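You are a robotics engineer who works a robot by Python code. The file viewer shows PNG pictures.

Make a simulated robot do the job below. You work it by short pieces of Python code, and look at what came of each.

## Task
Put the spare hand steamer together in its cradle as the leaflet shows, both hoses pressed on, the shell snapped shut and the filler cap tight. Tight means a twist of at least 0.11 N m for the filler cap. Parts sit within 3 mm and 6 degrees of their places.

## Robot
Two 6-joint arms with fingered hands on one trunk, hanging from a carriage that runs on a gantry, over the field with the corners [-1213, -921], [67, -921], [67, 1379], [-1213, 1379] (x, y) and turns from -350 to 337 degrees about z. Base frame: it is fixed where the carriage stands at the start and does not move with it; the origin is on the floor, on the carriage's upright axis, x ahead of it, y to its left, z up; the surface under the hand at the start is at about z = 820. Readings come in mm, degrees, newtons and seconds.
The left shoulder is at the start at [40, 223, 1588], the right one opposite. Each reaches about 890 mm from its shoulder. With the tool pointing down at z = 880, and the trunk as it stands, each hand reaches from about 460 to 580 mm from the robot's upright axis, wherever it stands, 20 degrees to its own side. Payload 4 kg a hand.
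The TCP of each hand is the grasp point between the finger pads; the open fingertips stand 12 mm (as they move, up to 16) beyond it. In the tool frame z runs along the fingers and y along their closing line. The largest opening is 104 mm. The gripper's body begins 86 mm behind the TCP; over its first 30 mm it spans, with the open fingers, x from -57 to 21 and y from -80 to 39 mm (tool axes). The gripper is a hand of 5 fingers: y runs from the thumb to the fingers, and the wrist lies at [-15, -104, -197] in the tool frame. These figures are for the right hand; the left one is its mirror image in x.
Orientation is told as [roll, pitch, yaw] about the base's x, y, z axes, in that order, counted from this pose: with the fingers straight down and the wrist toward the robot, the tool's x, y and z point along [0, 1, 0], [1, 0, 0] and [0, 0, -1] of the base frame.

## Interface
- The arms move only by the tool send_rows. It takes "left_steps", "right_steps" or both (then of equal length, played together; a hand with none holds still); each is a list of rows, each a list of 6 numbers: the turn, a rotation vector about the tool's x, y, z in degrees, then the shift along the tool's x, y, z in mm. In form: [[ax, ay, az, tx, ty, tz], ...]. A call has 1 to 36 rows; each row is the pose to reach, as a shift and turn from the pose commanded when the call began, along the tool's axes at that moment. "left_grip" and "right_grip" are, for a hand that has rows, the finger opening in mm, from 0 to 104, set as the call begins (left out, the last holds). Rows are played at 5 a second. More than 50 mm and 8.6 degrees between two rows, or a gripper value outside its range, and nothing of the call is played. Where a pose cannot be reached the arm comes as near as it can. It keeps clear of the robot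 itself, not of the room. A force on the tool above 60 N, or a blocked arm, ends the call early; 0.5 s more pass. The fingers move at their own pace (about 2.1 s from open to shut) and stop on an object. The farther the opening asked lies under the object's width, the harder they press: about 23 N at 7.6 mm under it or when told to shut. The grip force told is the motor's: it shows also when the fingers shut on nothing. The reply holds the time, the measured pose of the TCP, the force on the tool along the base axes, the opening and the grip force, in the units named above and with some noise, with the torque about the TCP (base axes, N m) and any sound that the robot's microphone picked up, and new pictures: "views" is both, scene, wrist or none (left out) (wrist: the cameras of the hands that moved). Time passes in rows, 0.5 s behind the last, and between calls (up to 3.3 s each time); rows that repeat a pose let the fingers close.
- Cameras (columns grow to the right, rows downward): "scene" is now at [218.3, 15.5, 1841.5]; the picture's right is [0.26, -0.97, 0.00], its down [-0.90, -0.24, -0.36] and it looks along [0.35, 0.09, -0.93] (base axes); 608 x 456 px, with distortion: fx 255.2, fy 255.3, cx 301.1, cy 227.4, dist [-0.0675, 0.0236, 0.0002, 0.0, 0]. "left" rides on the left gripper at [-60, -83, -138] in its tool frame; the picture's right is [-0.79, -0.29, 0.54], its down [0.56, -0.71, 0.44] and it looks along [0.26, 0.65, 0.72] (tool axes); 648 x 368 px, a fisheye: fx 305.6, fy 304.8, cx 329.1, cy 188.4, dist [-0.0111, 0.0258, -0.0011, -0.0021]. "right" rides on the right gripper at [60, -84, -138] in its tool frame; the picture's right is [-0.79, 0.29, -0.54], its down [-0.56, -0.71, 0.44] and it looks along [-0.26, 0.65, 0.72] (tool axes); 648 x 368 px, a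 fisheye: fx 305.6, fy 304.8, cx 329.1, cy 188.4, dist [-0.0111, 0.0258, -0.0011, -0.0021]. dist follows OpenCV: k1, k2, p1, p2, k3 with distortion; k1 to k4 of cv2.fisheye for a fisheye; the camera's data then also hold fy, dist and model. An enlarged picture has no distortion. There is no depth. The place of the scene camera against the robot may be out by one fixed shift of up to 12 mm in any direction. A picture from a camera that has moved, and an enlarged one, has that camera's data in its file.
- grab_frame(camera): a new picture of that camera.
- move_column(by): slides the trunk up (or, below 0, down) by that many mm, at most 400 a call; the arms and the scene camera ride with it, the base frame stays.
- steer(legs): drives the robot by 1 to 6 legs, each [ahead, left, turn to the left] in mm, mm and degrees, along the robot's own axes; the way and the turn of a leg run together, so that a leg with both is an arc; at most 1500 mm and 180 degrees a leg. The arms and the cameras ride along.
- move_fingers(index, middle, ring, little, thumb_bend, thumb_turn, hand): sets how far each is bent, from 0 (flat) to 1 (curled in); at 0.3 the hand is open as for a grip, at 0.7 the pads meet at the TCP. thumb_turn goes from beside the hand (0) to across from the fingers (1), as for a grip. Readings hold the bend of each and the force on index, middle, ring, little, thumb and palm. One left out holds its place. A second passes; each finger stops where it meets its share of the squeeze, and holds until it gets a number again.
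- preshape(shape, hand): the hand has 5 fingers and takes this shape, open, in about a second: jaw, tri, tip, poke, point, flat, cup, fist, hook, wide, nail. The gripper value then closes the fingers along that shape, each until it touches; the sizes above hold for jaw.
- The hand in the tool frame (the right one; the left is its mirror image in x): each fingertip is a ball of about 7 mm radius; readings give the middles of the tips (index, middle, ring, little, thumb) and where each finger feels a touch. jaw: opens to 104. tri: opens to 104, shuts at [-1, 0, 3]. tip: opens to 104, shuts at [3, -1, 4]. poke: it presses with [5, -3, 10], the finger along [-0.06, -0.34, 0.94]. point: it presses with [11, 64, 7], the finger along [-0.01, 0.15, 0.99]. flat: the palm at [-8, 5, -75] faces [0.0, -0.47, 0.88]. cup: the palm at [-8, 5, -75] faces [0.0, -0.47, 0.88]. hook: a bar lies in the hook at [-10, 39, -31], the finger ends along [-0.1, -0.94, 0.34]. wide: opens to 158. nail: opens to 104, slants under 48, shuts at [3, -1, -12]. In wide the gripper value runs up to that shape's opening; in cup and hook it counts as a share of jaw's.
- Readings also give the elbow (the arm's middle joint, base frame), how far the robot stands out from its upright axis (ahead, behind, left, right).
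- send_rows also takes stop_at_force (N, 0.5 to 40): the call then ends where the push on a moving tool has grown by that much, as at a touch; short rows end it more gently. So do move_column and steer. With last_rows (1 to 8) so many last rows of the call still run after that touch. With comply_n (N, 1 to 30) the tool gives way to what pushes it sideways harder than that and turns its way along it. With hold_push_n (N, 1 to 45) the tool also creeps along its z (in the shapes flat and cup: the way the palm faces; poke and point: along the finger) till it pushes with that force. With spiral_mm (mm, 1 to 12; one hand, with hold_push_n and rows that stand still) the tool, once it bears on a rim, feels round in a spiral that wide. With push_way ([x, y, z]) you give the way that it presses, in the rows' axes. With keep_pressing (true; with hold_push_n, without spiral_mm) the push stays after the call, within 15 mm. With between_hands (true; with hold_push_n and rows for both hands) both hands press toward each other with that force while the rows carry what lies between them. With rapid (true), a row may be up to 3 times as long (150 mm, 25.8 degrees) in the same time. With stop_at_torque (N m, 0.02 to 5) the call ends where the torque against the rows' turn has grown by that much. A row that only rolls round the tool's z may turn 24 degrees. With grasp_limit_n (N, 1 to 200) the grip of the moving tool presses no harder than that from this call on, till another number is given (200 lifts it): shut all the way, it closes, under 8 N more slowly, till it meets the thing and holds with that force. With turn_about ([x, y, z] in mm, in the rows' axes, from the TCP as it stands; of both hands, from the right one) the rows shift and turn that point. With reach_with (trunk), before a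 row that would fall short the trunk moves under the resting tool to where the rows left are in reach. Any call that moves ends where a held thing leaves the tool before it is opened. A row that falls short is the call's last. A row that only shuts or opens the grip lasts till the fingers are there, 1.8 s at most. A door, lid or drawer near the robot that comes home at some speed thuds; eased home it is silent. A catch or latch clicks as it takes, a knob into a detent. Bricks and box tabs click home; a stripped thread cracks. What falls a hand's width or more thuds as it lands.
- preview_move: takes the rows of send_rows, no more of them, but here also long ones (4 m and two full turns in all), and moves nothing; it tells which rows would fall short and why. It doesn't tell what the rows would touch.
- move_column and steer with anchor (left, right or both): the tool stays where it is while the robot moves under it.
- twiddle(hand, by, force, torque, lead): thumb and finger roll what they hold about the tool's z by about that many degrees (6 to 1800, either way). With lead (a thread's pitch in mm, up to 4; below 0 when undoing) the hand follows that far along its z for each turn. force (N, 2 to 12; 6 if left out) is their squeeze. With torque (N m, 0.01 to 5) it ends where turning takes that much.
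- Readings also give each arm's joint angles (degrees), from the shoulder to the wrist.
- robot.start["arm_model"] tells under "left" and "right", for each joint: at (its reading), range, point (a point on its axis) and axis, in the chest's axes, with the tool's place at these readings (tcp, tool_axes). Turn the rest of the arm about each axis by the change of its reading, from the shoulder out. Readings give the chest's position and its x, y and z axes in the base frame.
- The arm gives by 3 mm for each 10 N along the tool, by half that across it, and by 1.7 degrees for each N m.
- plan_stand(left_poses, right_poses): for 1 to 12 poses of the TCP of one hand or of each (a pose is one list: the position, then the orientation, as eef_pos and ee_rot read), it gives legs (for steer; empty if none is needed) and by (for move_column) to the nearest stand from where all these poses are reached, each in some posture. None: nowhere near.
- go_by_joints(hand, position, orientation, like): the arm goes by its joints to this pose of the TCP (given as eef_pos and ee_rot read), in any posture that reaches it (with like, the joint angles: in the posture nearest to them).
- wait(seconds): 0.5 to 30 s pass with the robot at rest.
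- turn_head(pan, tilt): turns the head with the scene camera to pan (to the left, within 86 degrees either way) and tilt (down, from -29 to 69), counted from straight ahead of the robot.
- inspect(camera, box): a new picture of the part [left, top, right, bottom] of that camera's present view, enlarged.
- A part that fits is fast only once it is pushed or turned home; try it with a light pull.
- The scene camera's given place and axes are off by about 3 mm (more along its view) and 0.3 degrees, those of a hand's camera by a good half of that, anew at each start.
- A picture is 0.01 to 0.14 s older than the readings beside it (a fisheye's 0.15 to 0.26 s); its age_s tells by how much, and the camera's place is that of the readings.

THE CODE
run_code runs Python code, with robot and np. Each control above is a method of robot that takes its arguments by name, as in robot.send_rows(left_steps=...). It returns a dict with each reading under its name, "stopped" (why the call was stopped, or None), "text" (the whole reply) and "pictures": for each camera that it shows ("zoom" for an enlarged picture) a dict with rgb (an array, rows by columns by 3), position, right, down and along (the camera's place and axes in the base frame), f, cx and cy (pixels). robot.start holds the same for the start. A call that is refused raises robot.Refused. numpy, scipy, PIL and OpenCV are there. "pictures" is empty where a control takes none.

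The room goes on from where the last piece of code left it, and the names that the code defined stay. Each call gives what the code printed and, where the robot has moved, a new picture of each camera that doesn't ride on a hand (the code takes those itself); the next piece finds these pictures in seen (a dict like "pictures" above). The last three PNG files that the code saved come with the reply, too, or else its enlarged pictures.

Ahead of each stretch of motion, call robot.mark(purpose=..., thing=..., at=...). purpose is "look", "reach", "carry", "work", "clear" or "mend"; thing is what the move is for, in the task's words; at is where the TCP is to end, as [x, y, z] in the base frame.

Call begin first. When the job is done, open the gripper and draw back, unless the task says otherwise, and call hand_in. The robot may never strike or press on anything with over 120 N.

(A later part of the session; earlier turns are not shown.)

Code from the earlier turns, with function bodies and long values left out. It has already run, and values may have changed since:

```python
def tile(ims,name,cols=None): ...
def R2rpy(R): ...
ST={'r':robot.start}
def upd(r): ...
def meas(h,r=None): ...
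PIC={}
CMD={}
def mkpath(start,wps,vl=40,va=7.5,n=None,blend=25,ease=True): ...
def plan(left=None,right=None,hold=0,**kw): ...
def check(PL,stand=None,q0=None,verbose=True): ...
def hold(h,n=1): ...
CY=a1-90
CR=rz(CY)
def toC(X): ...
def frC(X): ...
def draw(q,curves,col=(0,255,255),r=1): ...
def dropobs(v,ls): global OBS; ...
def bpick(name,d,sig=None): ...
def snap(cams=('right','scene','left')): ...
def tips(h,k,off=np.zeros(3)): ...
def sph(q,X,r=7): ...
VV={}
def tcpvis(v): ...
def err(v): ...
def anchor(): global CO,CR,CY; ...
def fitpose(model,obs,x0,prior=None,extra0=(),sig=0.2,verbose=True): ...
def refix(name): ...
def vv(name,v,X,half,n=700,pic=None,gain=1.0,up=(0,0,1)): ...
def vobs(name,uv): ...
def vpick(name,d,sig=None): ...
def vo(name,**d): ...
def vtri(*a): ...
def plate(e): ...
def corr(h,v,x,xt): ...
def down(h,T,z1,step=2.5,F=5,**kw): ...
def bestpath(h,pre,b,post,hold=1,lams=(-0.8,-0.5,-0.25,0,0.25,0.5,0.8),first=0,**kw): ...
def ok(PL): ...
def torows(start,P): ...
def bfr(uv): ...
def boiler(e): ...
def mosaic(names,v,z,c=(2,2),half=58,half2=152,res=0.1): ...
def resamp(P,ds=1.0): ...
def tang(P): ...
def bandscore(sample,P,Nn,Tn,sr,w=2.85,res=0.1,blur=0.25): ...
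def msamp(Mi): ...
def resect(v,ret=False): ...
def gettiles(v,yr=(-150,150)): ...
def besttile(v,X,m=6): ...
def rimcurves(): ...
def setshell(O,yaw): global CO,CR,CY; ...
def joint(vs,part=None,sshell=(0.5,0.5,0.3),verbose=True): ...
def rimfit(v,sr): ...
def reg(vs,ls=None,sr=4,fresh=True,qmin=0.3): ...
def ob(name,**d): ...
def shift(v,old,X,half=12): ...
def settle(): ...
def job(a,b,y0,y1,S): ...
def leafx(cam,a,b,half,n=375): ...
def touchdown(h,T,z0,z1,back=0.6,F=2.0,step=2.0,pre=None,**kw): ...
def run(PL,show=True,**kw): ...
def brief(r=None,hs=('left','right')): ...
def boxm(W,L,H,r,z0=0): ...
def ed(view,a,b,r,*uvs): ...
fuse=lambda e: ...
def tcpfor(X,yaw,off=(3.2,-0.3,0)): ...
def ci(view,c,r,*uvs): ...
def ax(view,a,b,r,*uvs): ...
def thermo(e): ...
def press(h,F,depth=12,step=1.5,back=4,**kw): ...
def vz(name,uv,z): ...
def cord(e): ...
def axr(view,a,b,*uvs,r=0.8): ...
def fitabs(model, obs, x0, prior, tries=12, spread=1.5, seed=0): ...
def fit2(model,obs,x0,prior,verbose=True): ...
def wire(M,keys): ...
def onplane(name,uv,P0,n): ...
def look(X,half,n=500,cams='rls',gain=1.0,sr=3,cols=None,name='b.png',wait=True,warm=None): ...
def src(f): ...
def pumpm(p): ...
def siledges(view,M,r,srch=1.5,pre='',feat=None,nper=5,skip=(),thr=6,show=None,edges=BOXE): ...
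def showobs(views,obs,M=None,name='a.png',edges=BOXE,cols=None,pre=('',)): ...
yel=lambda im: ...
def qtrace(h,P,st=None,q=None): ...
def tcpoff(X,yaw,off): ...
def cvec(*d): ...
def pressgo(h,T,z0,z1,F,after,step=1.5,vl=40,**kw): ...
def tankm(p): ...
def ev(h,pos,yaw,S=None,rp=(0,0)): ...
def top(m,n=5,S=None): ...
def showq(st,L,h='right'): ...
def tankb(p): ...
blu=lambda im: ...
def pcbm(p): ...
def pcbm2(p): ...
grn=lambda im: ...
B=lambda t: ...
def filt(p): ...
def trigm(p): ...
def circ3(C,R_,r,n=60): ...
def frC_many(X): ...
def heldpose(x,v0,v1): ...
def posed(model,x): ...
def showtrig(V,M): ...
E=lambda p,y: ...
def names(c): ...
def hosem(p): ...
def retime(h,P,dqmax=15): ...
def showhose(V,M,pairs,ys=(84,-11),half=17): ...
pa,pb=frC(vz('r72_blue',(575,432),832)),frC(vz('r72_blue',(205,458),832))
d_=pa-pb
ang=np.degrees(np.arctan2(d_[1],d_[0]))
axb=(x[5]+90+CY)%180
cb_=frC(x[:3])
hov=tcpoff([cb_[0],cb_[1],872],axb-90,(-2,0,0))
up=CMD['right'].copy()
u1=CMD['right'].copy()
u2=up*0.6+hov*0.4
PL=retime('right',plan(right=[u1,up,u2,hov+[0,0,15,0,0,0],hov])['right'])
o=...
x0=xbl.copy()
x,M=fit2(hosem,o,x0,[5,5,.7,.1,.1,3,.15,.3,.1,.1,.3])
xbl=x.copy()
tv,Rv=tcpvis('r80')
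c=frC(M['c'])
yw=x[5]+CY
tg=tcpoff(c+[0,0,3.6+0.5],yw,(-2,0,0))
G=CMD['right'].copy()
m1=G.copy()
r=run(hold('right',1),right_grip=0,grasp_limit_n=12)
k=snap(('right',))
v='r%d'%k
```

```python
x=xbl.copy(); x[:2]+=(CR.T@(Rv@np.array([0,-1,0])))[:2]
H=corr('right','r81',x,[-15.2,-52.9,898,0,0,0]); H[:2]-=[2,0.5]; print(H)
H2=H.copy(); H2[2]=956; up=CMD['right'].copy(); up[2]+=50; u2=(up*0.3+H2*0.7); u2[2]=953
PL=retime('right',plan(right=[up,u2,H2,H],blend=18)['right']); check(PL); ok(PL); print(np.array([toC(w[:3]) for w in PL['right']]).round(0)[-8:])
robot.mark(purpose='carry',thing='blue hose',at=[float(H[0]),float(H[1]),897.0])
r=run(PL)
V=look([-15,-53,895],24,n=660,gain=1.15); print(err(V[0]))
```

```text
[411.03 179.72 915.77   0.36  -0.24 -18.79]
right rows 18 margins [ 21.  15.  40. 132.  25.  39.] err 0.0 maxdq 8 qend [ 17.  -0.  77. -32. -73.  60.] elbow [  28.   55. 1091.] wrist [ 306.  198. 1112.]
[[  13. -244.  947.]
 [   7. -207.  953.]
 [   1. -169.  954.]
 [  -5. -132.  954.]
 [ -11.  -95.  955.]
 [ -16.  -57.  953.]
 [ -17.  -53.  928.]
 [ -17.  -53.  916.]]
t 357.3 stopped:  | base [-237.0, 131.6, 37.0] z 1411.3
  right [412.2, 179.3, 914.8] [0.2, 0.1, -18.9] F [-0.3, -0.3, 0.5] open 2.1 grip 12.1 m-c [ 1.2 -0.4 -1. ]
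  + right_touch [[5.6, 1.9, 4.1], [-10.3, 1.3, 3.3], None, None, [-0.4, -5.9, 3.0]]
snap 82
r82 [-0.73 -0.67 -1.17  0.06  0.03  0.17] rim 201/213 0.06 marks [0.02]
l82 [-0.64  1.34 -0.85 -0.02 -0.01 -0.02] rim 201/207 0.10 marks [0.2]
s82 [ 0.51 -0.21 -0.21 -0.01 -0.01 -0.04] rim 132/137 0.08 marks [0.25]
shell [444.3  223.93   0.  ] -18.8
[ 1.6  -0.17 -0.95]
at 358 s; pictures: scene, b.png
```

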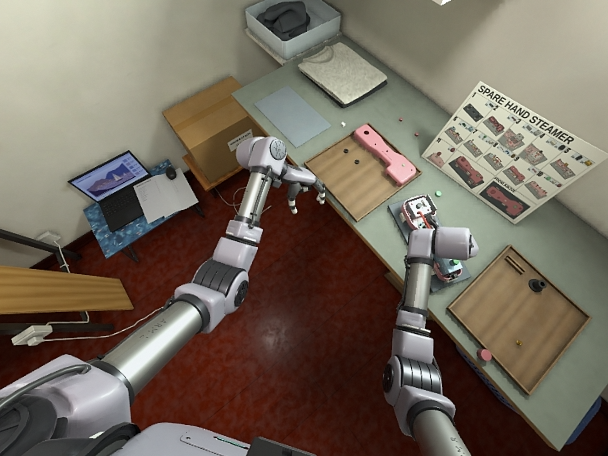

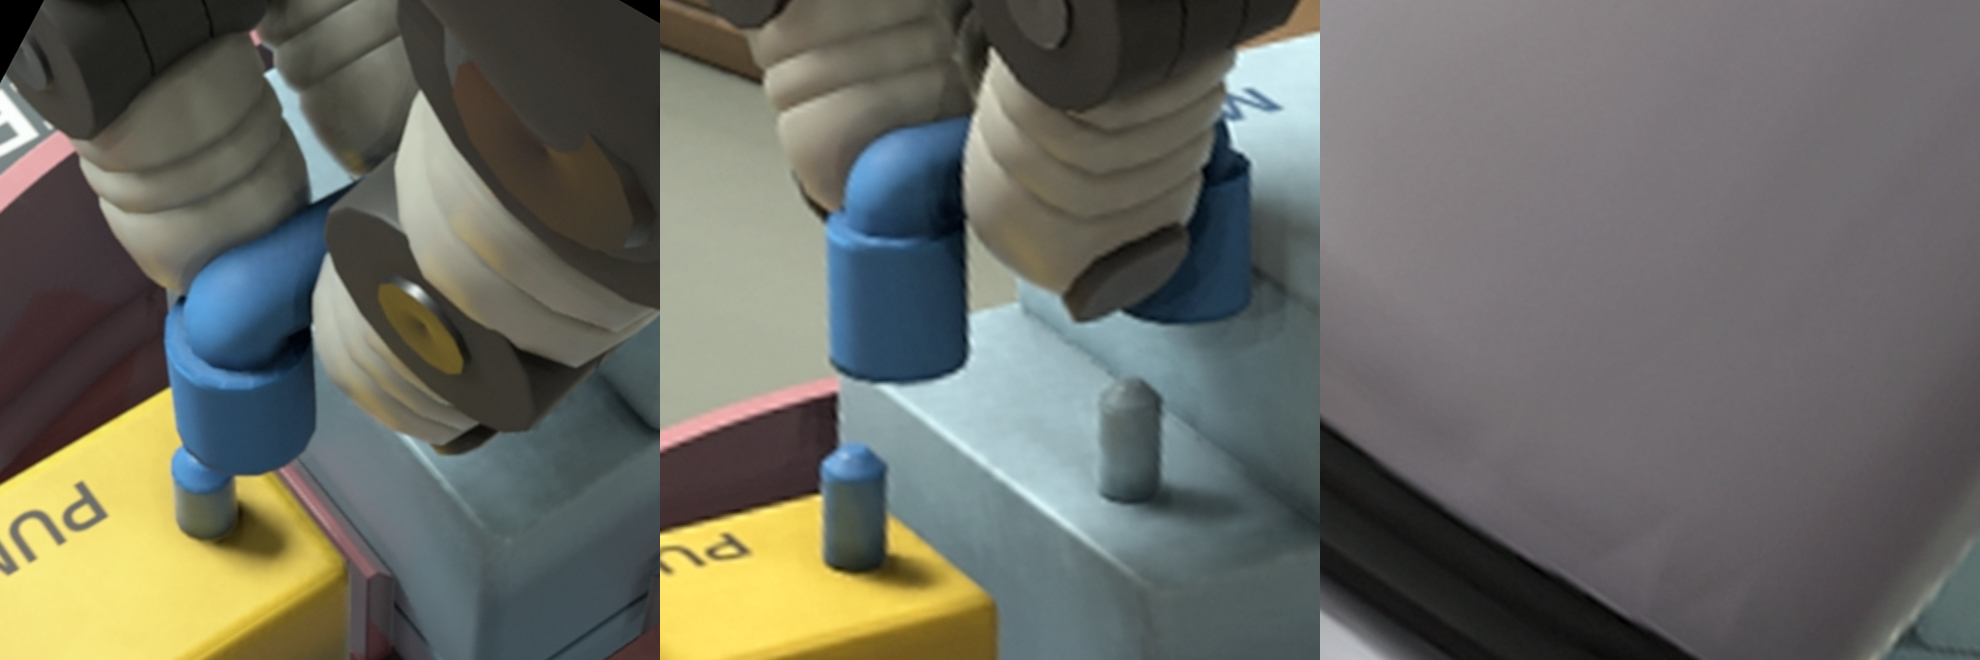

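```python
o=ax('r82v','Ab','Am','R',(167,365),(178,430),(316,410))+ci('r82v','Ab','Rb',(248,474))+ax('r82v','At','Bt','r',(240,245),(350,184))
o+=ax('l82v','Ab','Am','R',(167,245),(170,355),(309,350),(306,250))+ci('l82v','Ab','Rb',(238,382))+ax('l82v','At','Bt','r',(255,125),(300,118))+ax('l82v','Bb','Bm','R',(589,190),(591,290))+ci('l82v','Bb','Rb',(522,322))
x,M=fit2(hosem,o,np.r_[-15,-55,896,0,0,0,xbl[6:]],[5,5,5,3,3,3,.1,.2,.05,.05,.1]); print(M['Ab'],M['Bb'])
print(vtri(('r82v',(206,518)),('l82v',(195,560))))
tile([vv('s79n','s79',frC([-15,-53,885]),20,n=660,pic=besttile('s79',frC([-15,-53,885]),20)),vv('l79n','l79',frC([-15,-53,885]),20,n=660,pic=besttile('l79',frC([-15,-53,885]),20)),
 draw(VV['r82v'][1],[circ3(M[n],M['_R'],M['R']) for n in('Ab','Am','Bb','Bm')],r=2),draw(VV['l82v'][1],[circ3(M[n],M['_R'],M['R']) for n in('Ab','Am','Bb','Bm')],r=2)],'a.png',2)
```

```text
pose [-18.96 -55.01 896.38   0.17   2.16  -2.75  11.56  13.67   3.54   4.97  10.08] 
  sd [0.31 0.17 0.21 0.74 1.31 0.97 0.09 0.16 0.05 0.04 0.1 ] 
  res [0.25 0.03 0.15 0.04 0.09 0.11 0.08 0.1  0.13 0.04 0.11 0.05 0.1  0.02 0.12 0.05]
[-18.4  -43.47 896.41] [-19.52 -66.56 896.34]
(array([-15.1 , -41.48, 879.17]), array([0.13, 0.13]))
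at 358 s; pictures: a.png
```

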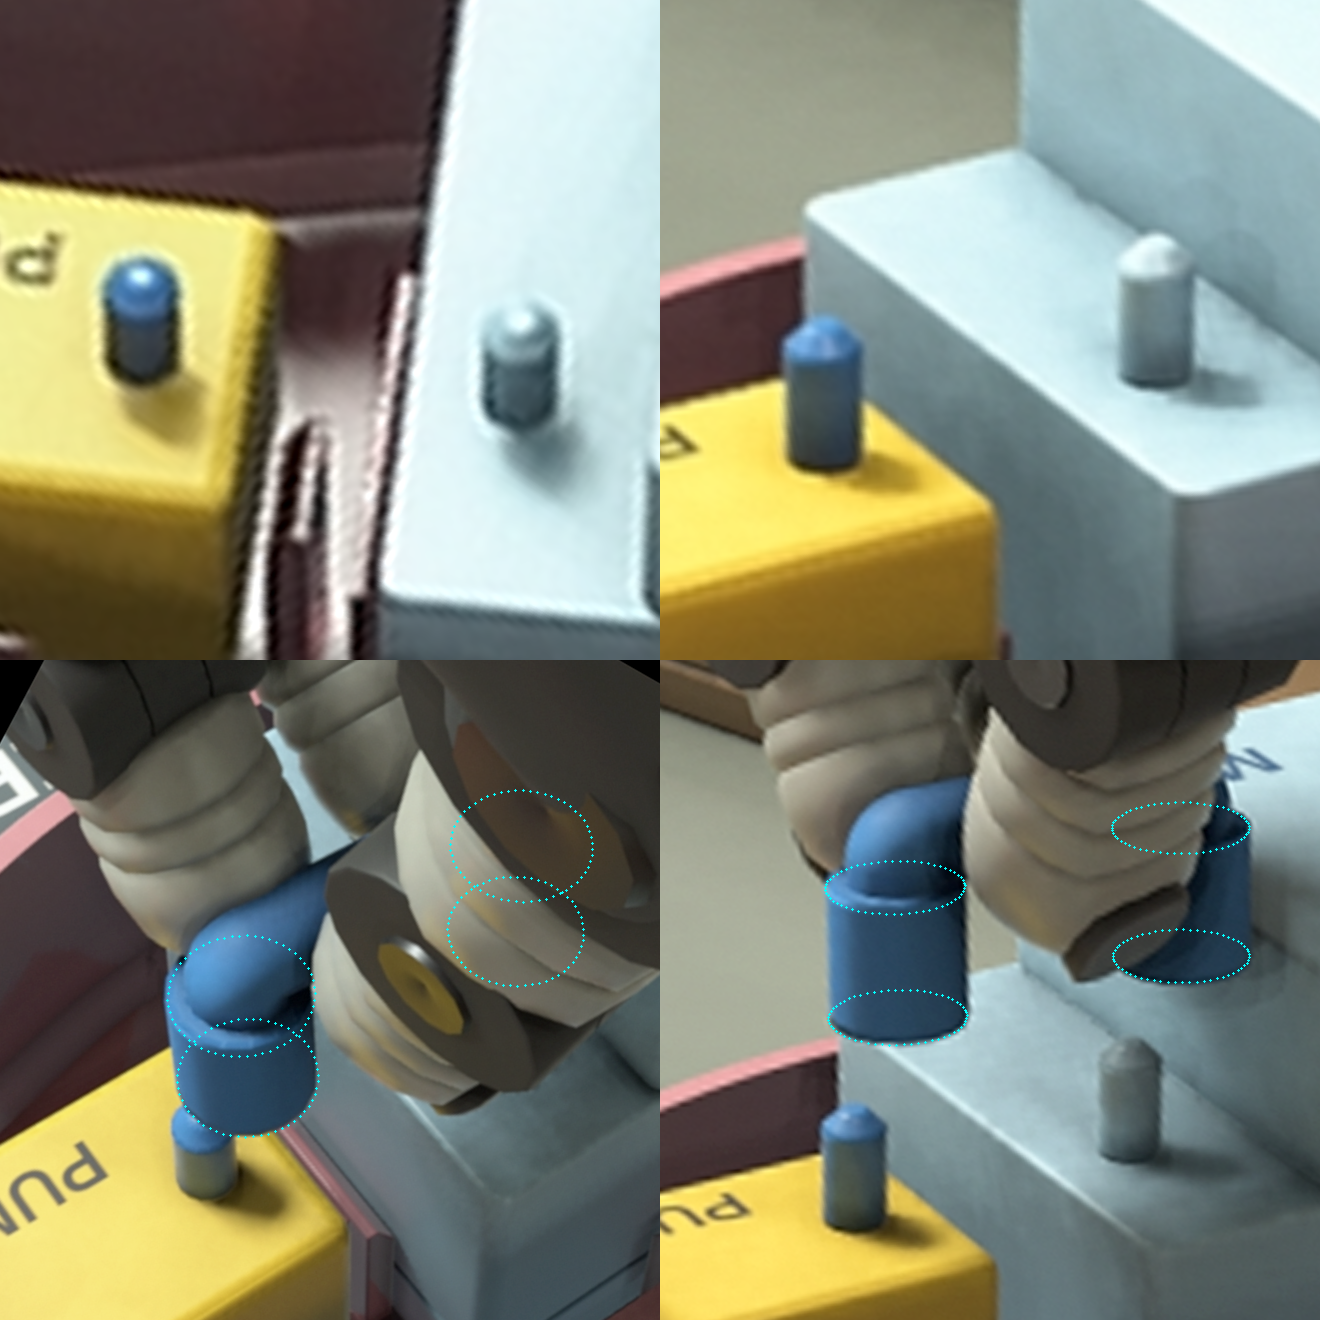

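```python
nb=vtri(('s79n',(141,276)),('l79n',(163,320))); nt=vtri(('s79n',(520,318)),('l79n',(497,238))); print(nb,nt)
nb=np.array([-15.1,-41.48])*0.5+nb[0][:2]*0.5; nt=nt[0][:2]+(nb-vtri(('s79n',(141,276)),('l79n',(163,320)))[0][:2]); mid=(nb+nt)/2; yawh=np.degrees(np.arctan2(-(nb-nt)[0],(nb-nt)[1])); print(nb,nt,mid,yawh)
xprev=x.copy(); Vp=V; x[4]*=0.6
T=corr('right',V[0],x,[*mid,891.8,0,0,yawh]); print(T)
r=run(plan(right=[T],vl=3,va=2.5,ease=False))
V=look([-15,-53,893],22,n=660,gain=1.15,cams='rl'); print(err(V[0]))
x=heldpose(xprev,Vp[0],V[0]); M=posed(hosem,x); print(x[:6].round(2),M['Ab'],M['Bb'])
tile([draw(VV[v+'v'][1],[circ3(M[n],M['_R'],M['R']) for n in('Ab','Am','Bb','Bm')]+[frC_many(np.linspace([*w,879.2],[*w,893],15)) for w in(nb,nt)],r=2) for v in V],'b.png')
```

```text
(array([-14.9 , -41.51, 888.42]), array([0.04, 0.04])) (array([-14.97, -64.67, 888.43]), array([0.14, 0.14]))
[-15.   -41.49] [-15.07 -64.66] [-15.04 -53.08] -0.17317324495226016
[414.91 180.66 911.25   0.13  -1.53 -16.21]
t 358.9 stopped:  | base [-237.0, 131.6, 37.0] z 1411.3
  right [414.7, 180.1, 910.2] [0.0, -1.1, -16.3] F [0.7, -0.6, -0.1] open 2.1 grip 11.7 m-c [-0.2 -0.6 -1.1]
  + right_touch [[6.4, 2.1, 4.5], [-10.0, 1.3, 3.1], None, None, [0.5, -5.4, 3.4]]
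snap 83
r83 [ 0.05 -0.79 -0.36  0.05 -0.07  0.06] rim 203/210 0.07 marks [0.56 0.01]
l83 [-0.49  1.27 -0.71 -0.02  0.   -0.02] rim 203/205 0.08 marks [0.53 0.1 ]
shell [444.55 223.7    0.  ] -18.85
[ 1.26 -0.06 -0.56]
[-15.44 -53.06 892.21   0.03   1.05  -0.2 ] [-15.4  -41.5  892.21] [-15.48 -64.62 892.2 ]
at 359 s; pictures: scene, b.png
```

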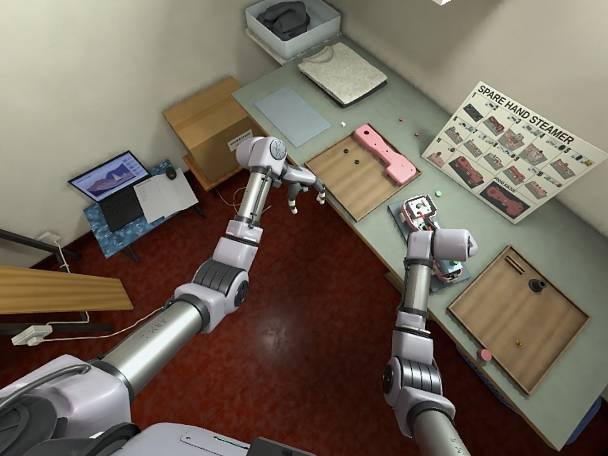

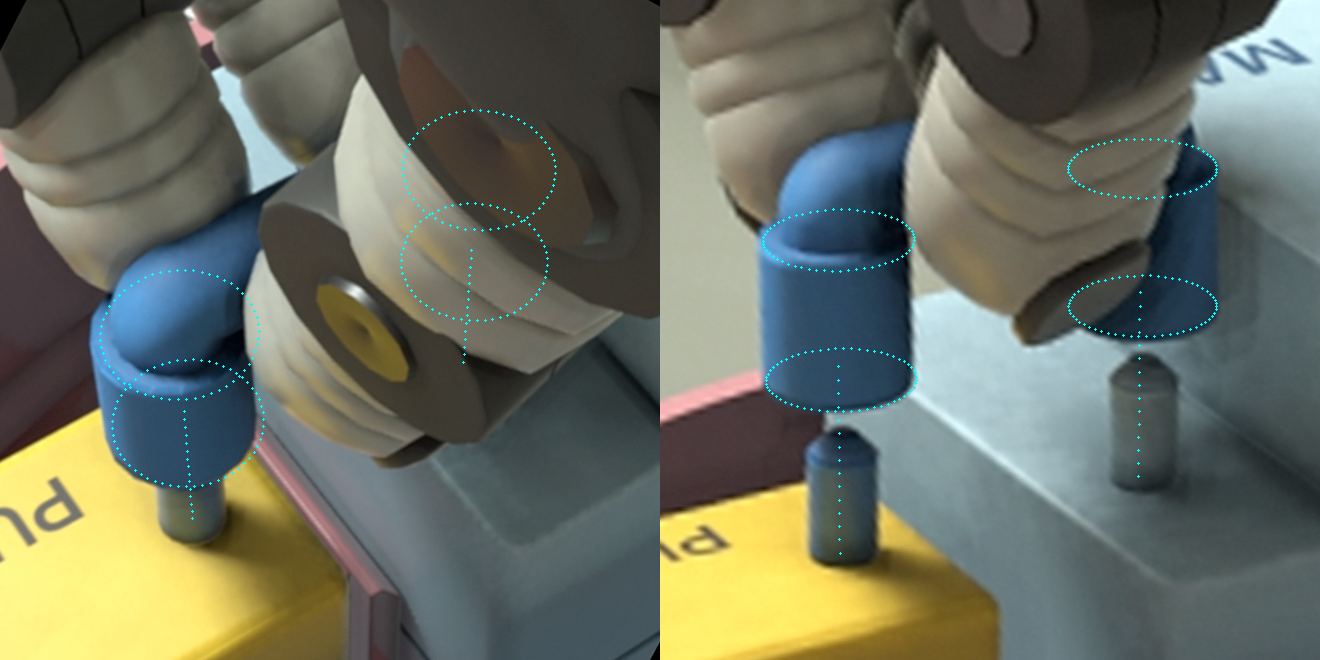

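```python
T=CMD['right'].copy(); T[2]-=13.0; T[:3]+=cvec(0,-0.2,0); z0=meas('right')[0][2]
r=touchdown('right',T,T[2]+11.5,T[2]-3,back=0.3,F=4,step=1.5); dz=z0-meas('right')[0][2]; print('sank',dz,r['stopped'])
if dz>11.5:
    robot.mark(purpose='work',thing='blue hose',at=[float(v) for v in CMD['right'][:3]])
    r=press('right',24,depth=15,back=2,right_grip=0,grasp_limit_n=30)
    print([l for l in r['text'].split('\n') if 'heard' in l or 'touch' in l], r['right_fingertips'])
V=look([-15,-53,888],22,n=660,gain=1.15,cams='rl'); print(err(V[0]))
```

```text
t 362.1 stopped: stopped in row 11 (right hand): the force on the tool changed by as much as was asked; the commanded pose now  | base [-237.0, 131.6, 37.0] z 1411.3
  right [414.9, 179.5, 898.3] [0.0, -1.1, -16.3] F [-1.8, -1.4, 1.9] open 0.9 grip 11.7 m-c [0. 0. 0.]
  + right_touch [[5.6, 2.2, 4.4], [-9.9, 1.0, 3.0], None, None, [0.4, -5.7, 2.6]]
  + heard snap
sank 11.900000000000091 stopped in row 11 (right hand): the force on the tool changed by as much as was asked; the commanded pose now lies on the row's line, as far along as the tool got
t 364.6 stopped:  | base [-237.0, 131.6, 37.0] z 1411.3
  right [418.8, 180.1, 894.6] [0.2, -1.4, -16.3] F [-7.2, -3.3, 24.0] open 0.0 grip 22.6 m-c [3.9 0.6 9.3]
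  + right_touch [[7.6, 1.5, 4.2], [-10.5, -0.8, 1.5], None, None, [-0.7, -8.5, 3.2]]
['right_touch: [[7.6, 1.5, 4.2], [-10.5, -0.8, 1.5], -, -, [-0.7, -8.5, 3.2]]'] [[6.3, 4.1, 3.6], [-10.5, 3.2, 2.3], [-26.8, -5.1, -66.1], [-42.9, -7.1, -70.0], [-0.6, -12.3, 3.2]]
snap 84
r84 [-0.74 -1.38 -1.19 -0.02 -0.07  0.06] rim 196/203 0.05 marks [0.47 0.05]
l84 [ 0.08  1.03 -0.75 -0.02  0.03 -0.01] rim 198/208 0.10 marks [0.18]
shell [444.86 223.89   0.  ] -18.78
[4.16 0.53 9.98]
at 365 s; pictures: scene, b.png
```

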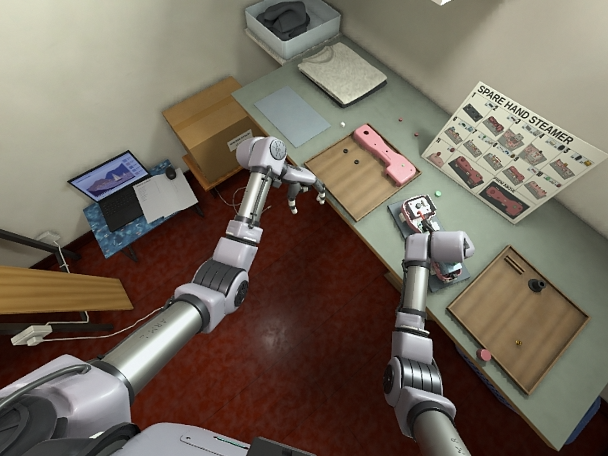

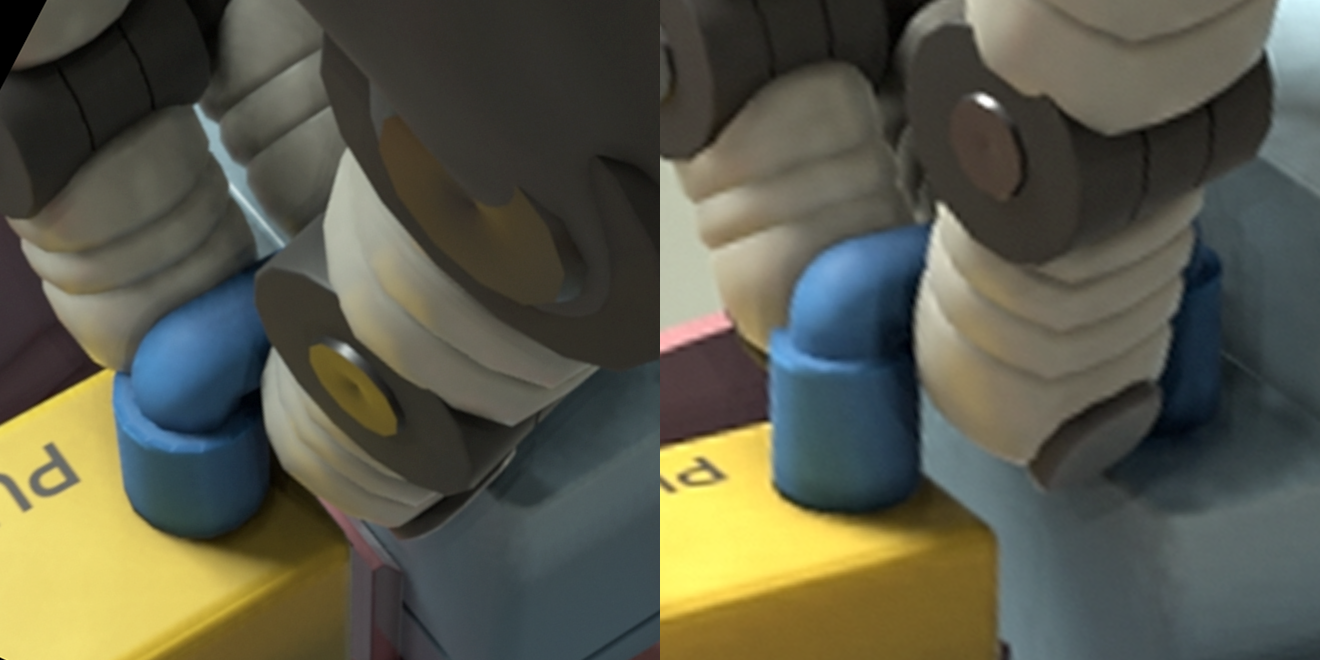

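```python
T=CMD['right'].copy(); T[2]+=11.5
robot.mark(purpose='clear',thing='blue hose',at=[float(v) for v in T[:3]+[0,0,50]])
r=run({'right':np.linspace(CMD['right'],T,3)[1:]})
r=run(hold('right',1),right_grip=16,grasp_limit_n=200)
vv('r72_spr','r72',(416,-187,832),15,n=600,pic=PIC['r72_spring']); vv('r43_spr','r43',(416,-187,832),15,n=600,pic=PIC['r43_spring'])
tile([VV['r72_spr'][1],VV['r43_spr'][1]],'a.png')
hov=tcpoff([416,-187,868],-10,(2.6,-1,0)); up=CMD['right'].copy(); up[2]=950; up[3:5]=0; u1=CMD['right'].copy(); u1[2]+=20; u2=up*0.6+hov*0.4; u2[2]=946
PL=retime('right',plan(right=[u1,up,u2,hov+[0,0,15,0,0,0],hov])['right']); check(PL); ok(PL); print(np.array([toC(w[:3]) for w in PL['right']]).round(0))
robot.mark(purpose='reach',thing='spring',at=[float(hov[0]),float(hov[1]),840.0])
r=run(PL,right_grip=60)
r=upd(robot.preshape(shape='tip',hand='right'))
V=look([-15,-45,888],35,n=800,gain=1.1,cams='ls')
k=snap(('right',)); v='r%d'%k
tile([vv(v+'_spr',v,(416,-187,832),15,n=600),VV['r72_spr'][1],VV['r43_spr'][1]],'a.png')
```

```text
t 365.7 stopped:  | base [-236.8, 131.7, 37.0] z 1410.9
  right [416.2, 180.8, 896.9] [0.0, -1.3, -16.3] F [2.0, -1.7, 2.0] open 0.0 grip 23.2 m-c [1.3 1.3 0.1]
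  + right_touch [[5.8, 0.6, 4.3], [-9.7, -0.2, 2.4], None, None, [-0.9, -7.5, 3.4]]
t 367.2 stopped:  | base [-237.0, 131.6, 37.0] z 1411.3
  right [415.9, 180.8, 896.6] [-0.1, -1.0, -16.2] F [-0.1, 0.3, -0.8] open 14.7 grip 0.0 m-c [ 1.   1.3 -0.2]
  + right_mean force [0.72, -0.56, 1.2]
right rows 13 margins [ 41.  16.  46. 132.  24. 103.] err 0.0 maxdq 7 qend [-24.  49.  83.  13. -39.  67.] elbow [  32. -270. 1193.] wrist [ 311. -186. 1065.]
[[ -14.  -52.  910.]
 [ -14.  -53.  937.]
 [  -3.  -84.  949.]
 [  10. -121.  948.]
 [  23. -158.  947.]
 [  35. -195.  944.]
 [  48. -231.  934.]
 [  60. -266.  923.]
 [  72. -302.  913.]
 [  84. -337.  902.]
 [  97. -373.  891.]
 [ 105. -396.  880.]
 [ 106. -401.  868.]]
t 370.3 stopped:  | base [-237.0, 131.6, 37.0] z 1411.3
  right [417.7, -188.5, 866.9] [0.2, 0.1, -10.0] F [-0.2, 0.5, 0.7] open 60.8 grip 0.0 m-c [ 1.2  1.2 -1.1]
snap 85
l85 [-0.32  0.95 -1.34  0.01  0.    0.01] rim 204/207 0.10 marks [0.38 0.12]
s85 [ 0.37 -0.44 -0.05 -0.03 -0.01 -0.02] rim 221/222 0.06 marks [0.21 0.18]
shell [444.57 223.96   0.  ] -18.71
snap 86
at 372 s; pictures: scene, b.png, a.png
```

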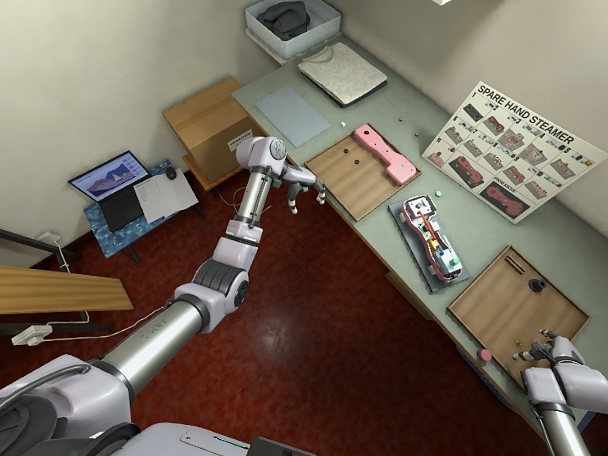

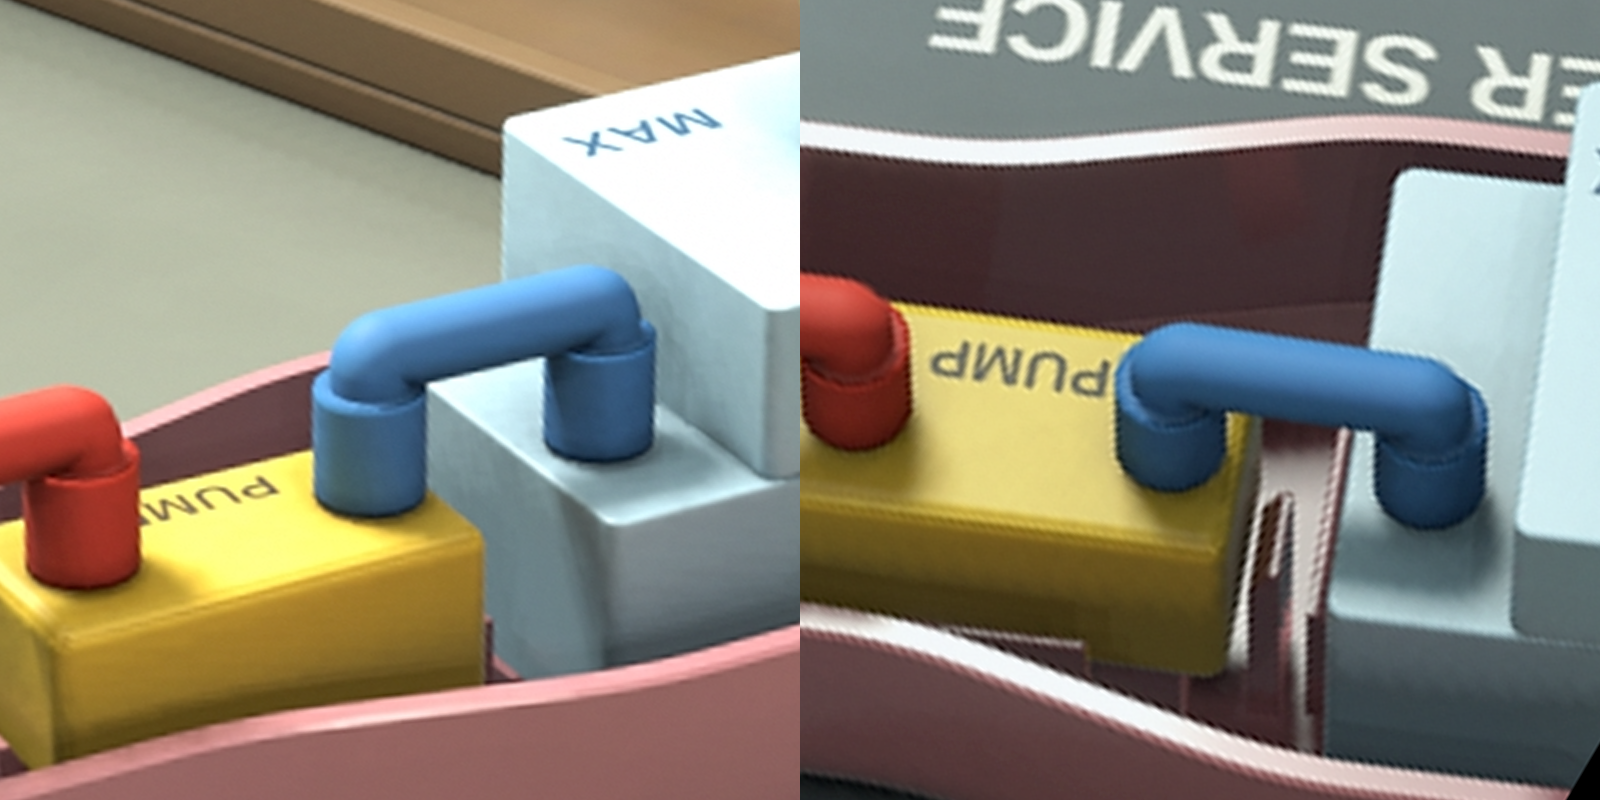

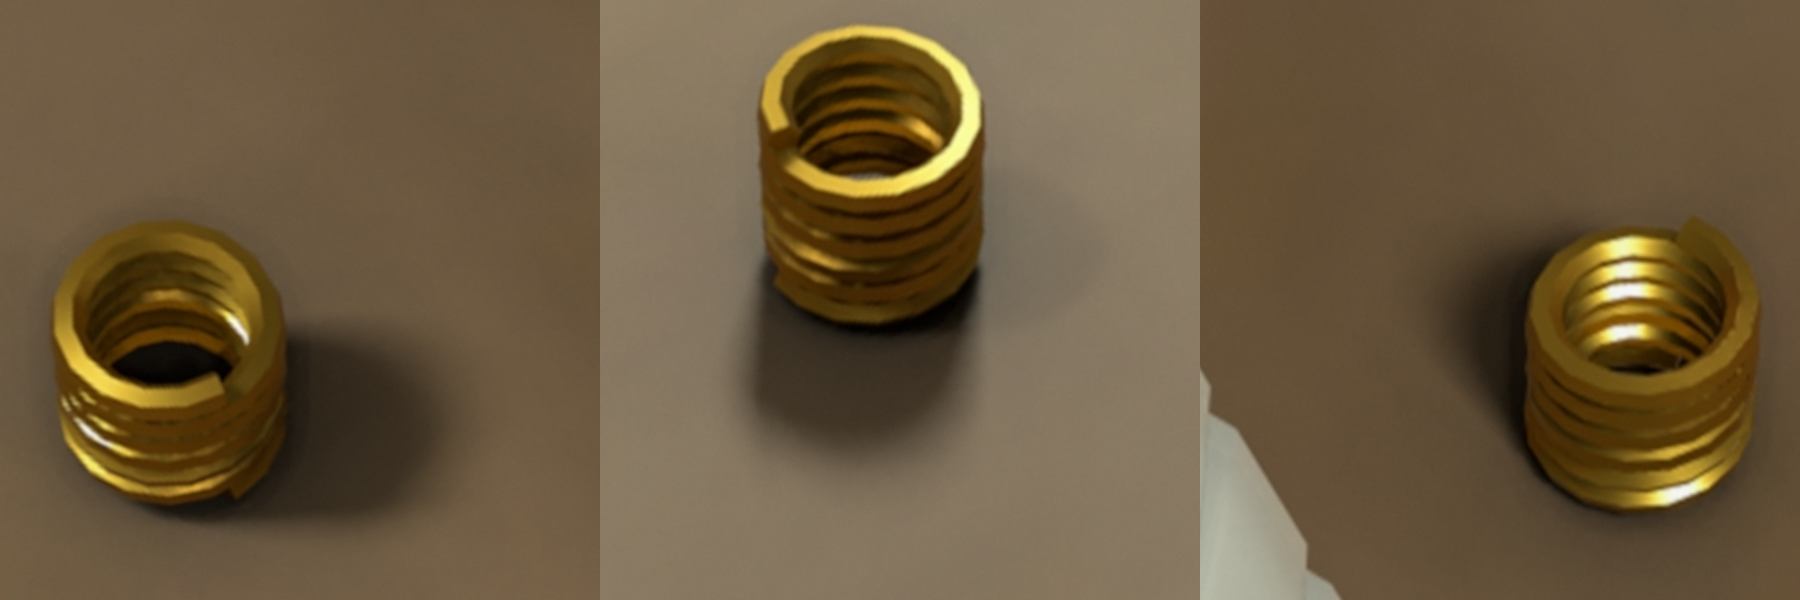

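```python
st_=B(vtri(('r86_spr',(169,315)),('r72_spr',(271,111)),('r43_spr',(444,311)))); sb_=B(vtri(('r86_spr',(172,410)),('r72_spr',(273,243)),('r43_spr',(440,422)))); print(st_,sb_)
tv,Rv=tcpvis('r86'); print(tv,R2rpy(Rv),err('r86'))
for z in(826,827,828,829): print(z,frC(vz('r86_spr',(172,410),z)),frC(vz('r86_spr',(169,315),z+8.7)))
```

```text
(array([ 419.1, -179.8,  837. ]), array([1.09, 1.16, 0.6 ])) (array([ 419. , -179.8,  827.5]), array([0.94, 1.21, 0.62]))
[ 417.97 -187.88  868.  ] [  0.37   0.22 -10.14] [1.44 1.85 0.  ]
826 [ 418.6  -180.32  826.  ] [ 418.95 -180.81  834.7 ]
827 [ 418.19 -179.96  827.  ] [ 418.53 -180.42  835.7 ]
828 [ 417.79 -179.59  828.  ] [ 418.11 -180.04  836.7 ]
829 [ 417.4  -179.22  829.  ] [ 417.68 -179.65  837.7 ]
at 372 s; pictures: none, as the robot has not moved
```

```python
tg=tcpoff([418.25,-180.1,839.5],-10,(2.7,-0.7,0)); G=CMD['right'].copy(); G[:3]+=tg[:3]-tv; print(G)
m1=G.copy(); m1[2]+=13
r=run({'right':mkpath(CMD['right'],[m1],n=7,ease=False)},right_grip=21)
r=touchdown('right',G,G[2]+5,G[2]-4,back=0.7,F=1.5,step=1.2); print(r['right_fingertips'],r['right_touch'] if 'right_touch' in r else None,CMD['right'][2]-G[2])
settle(); k=snap(('right',)); v='r%d'%k; tv,Rv=tcpvis(v)
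q=vv(v+'_spr',v,(418,-180,836),22,n=900); tp=np.array(ST['r']['right_fingertips'])[[0,4]]@Rv.T+tv
tile([q],'a.png'); print(tv)
```

```text
[ 417.03 -184.73  839.5     0.      0.    -10.  ]
t 373.6 stopped:  | base [-237.0, 131.6, 37.0] z 1411.3
  right [419.0, -183.6, 851.0] [0.2, 0.1, -10.1] F [0.6, 0.2, 1.1] open 24.2 grip 9.6 m-c [ 2.   1.1 -1.5]
t 376.3 stopped:  | base [-237.0, 131.6, 37.0] z 1411.3
  right [417.3, -183.1, 839.2] [0.2, 0.1, -10.1] F [-0.6, 1.2, 0.2] open 20.6 grip 0.0 m-c [0. 0. 0.]
  + a touch in row 9; it went on from row 10 
[[7.8, 17.6, 4.0], [-9.5, -4.1, -47.7], [-26.1, -7.3, -56.1], [-42.1, -10.1, -61.4], [0.1, -17.2, 3.0]] None -0.29725341910784664
snap 87
[ 418.13 -182.78  840.  ]
at 377 s; pictures: scene, a.png
```

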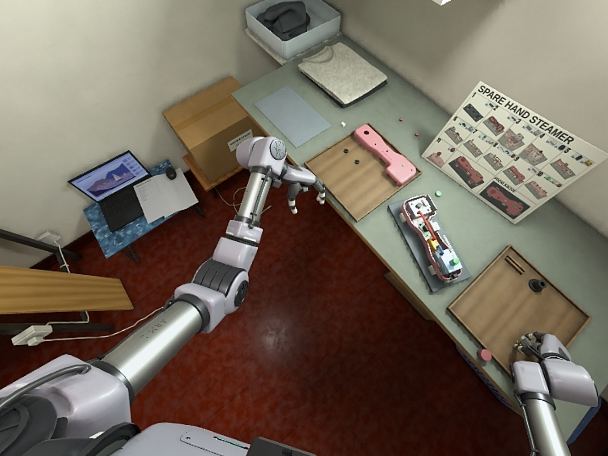

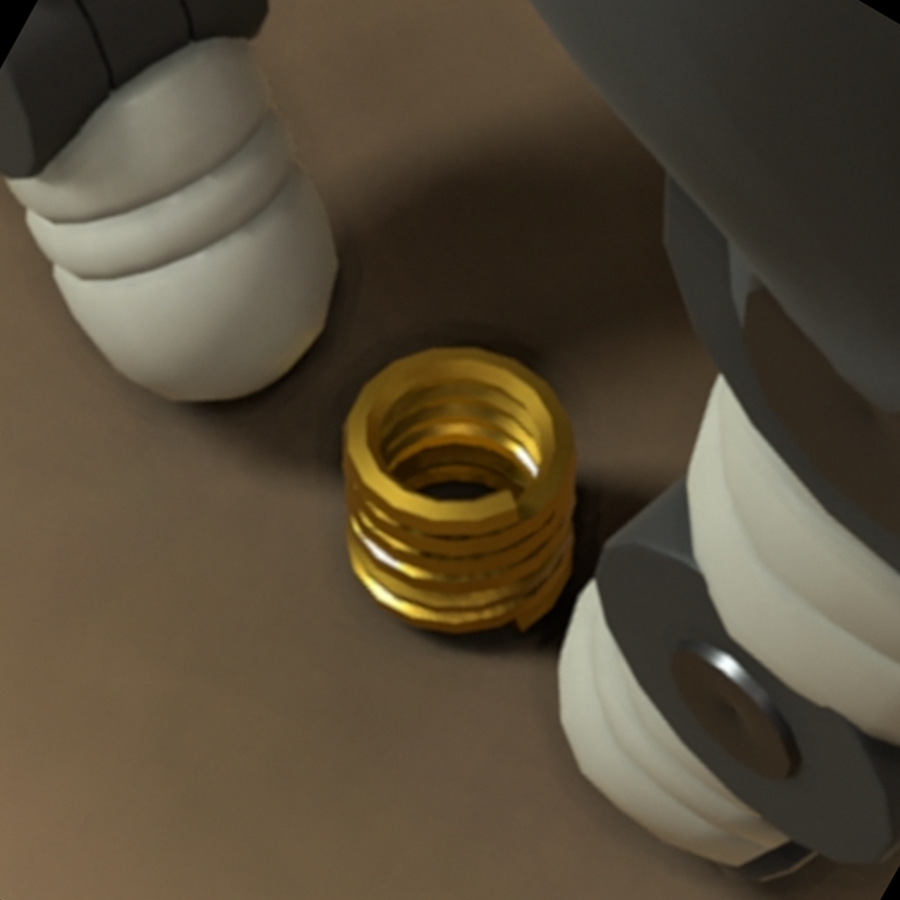

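```python
for z in(836,836.7,837.5): print(z,(Rv.T@(frC(vz('r87_spr',(459,436),z))-tv)).round(2))
print((Rv.T@(frC(vz('r87_spr',(461,547),828))-tv)).round(2))
r=run(hold('right',1),right_grip=0,grasp_limit_n=9); print(r['right_fingertips'],r['right_finger forces'])
k=snap(('right',)); v='r%d'%k; tile([vv(v+'_spr',v,(418,-180,836),22,n=900)],'a.png')
```

```text
836 [ 1.85 -0.22  4.  ]
836.7 [ 2.15 -0.62  3.31]
837.5 [ 2.47 -1.09  2.51]
[ 2.41 -1.25 12.01]
t 378.3 stopped:  | base [-237.0, 131.6, 37.0] z 1411.3
  right [417.6, -183.1, 839.3] [0.2, 0.1, -10.1] F [-0.4, -0.9, -0.1] open 8.1 grip 9.6 m-c [0.3 0.  0.1]
  + right_mean force [-0.14, 0.19, 0.35]
  + right_touch [[4.5, 5.1, 3.2], None, None, None, [0.9, -5.2, 3.0]]
[[5.7, 8.3, 4.4], [-9.5, -4.1, -53.1], [-26.2, -6.2, -60.7], [-42.1, -9.9, -65.5], [-0.6, -10.0, 1.6]] [8.4, 0.1, 0.1, 0.1, 8.3, 0.1]
snap 88
at 378 s; pictures: scene, a.png
```

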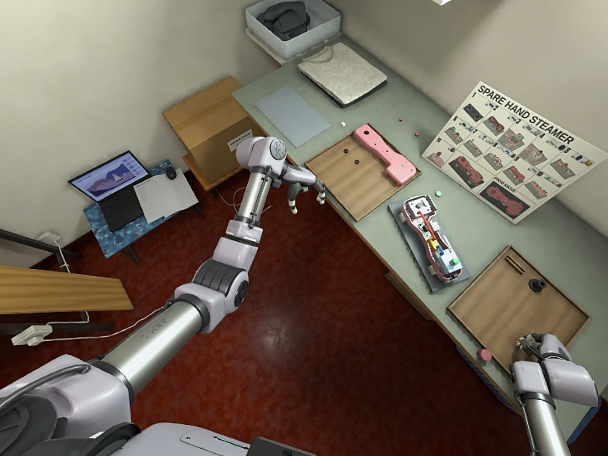

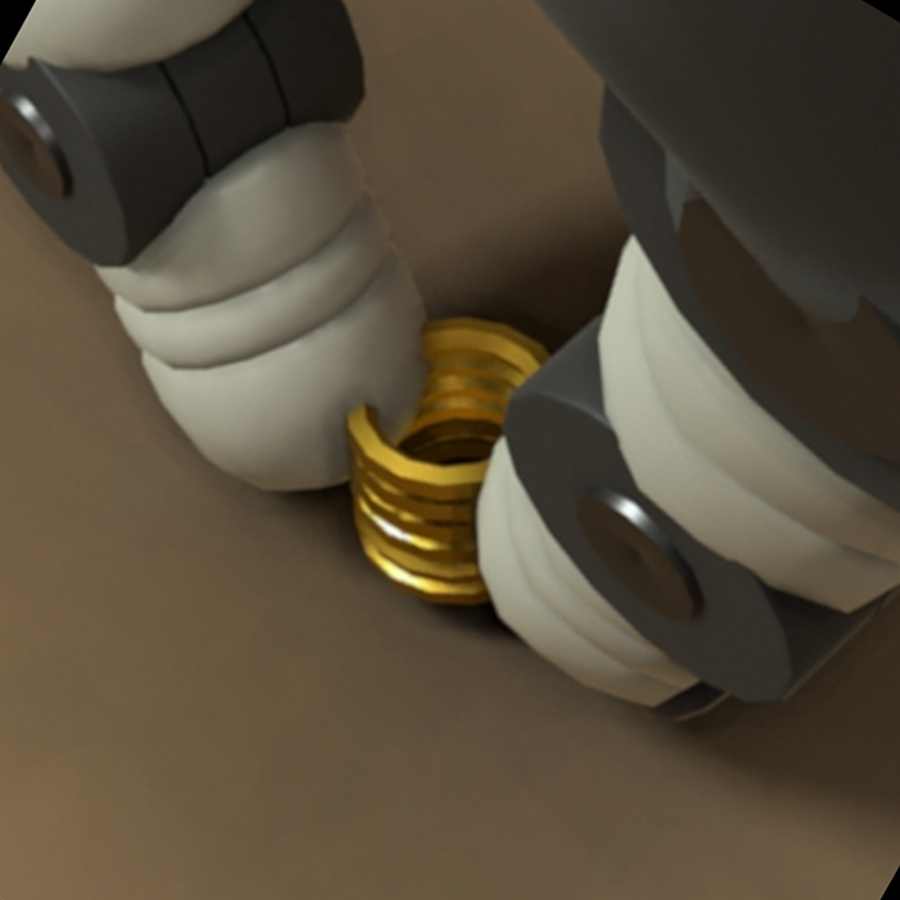

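```python
H=tcpoff(frC([9.7,50.0,901+12.5]),47,(2.6,0,0)); H[:2]-=[1,1]
H2=H.copy(); H2[2]=945; up=CMD['right'].copy(); up[2]+=45; u2=(up*0.45+H2*0.55); u2[2]=945
PL=retime('right',np.r_[mkpath(CMD['right'],[CMD['right']+[0,0,8,0,0,0]],n=1),mkpath(CMD['right']+[0,0,8,0,0,0],[up,u2,H2,H],blend=18)]); check(PL); ok(PL); print(np.array([toC(w[:3]) for w in PL['right']]).round(0)[-10:])
robot.mark(purpose='carry',thing='spring',at=[float(H[0]),float(H[1]),896.0])
r=run(PL)
V=look([9.7,50,898],20,n=660,gain=1.15); print(err(V[0]))
```

```text
right rows 16 margins [ 41.  30.  41. 147.  23. 104.] err 0.0 maxdq 8 qend [ 31.   7.  61.  16. -57. -16.] elbow [ 115.   62. 1136.] wrist [ 410.  179. 1111.]
[[  71. -236.  924.]
 [  63. -198.  933.]
 [  55. -161.  942.]
 [  47. -122.  945.]
 [  39.  -83.  945.]
 [  31.  -45.  945.]
 [  23.   -6.  945.]
 [  15.   33.  945.]
 [  11.   48.  927.]
 [  11.   48.  914.]]
t 382.0 stopped:  | base [-237.0, 131.6, 37.0] z 1411.3
  right [469.8, 265.6, 912.9] [0.0, 0.1, 47.3] F [0.3, -0.1, -0.2] open 8.1 grip 9.2 m-c [-0.9  0.2 -0.6]
  + right_touch [[5.1, 5.1, 3.1], None, None, None, [1.4, -4.7, 2.2]]
snap 89
r89 [ 0.08 -0.77  0.71  0.12 -0.01 -0.12] rim 80/114 0.14 marks [0.33]
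l89 [-0.52  0.92 -1.65  0.01 -0.02  0.04] rim 205/212 0.08 marks [0.19]
s89 [ 0.12 -0.35  0.23 -0.02 -0.01  0.  ] rim 151/164 0.06 marks [1.11 0.71 0.12]
shell [444.56 224.32   0.  ] -18.68
[-0.41  0.56  1.5 ]
at 383 s; pictures: scene, b.png
```

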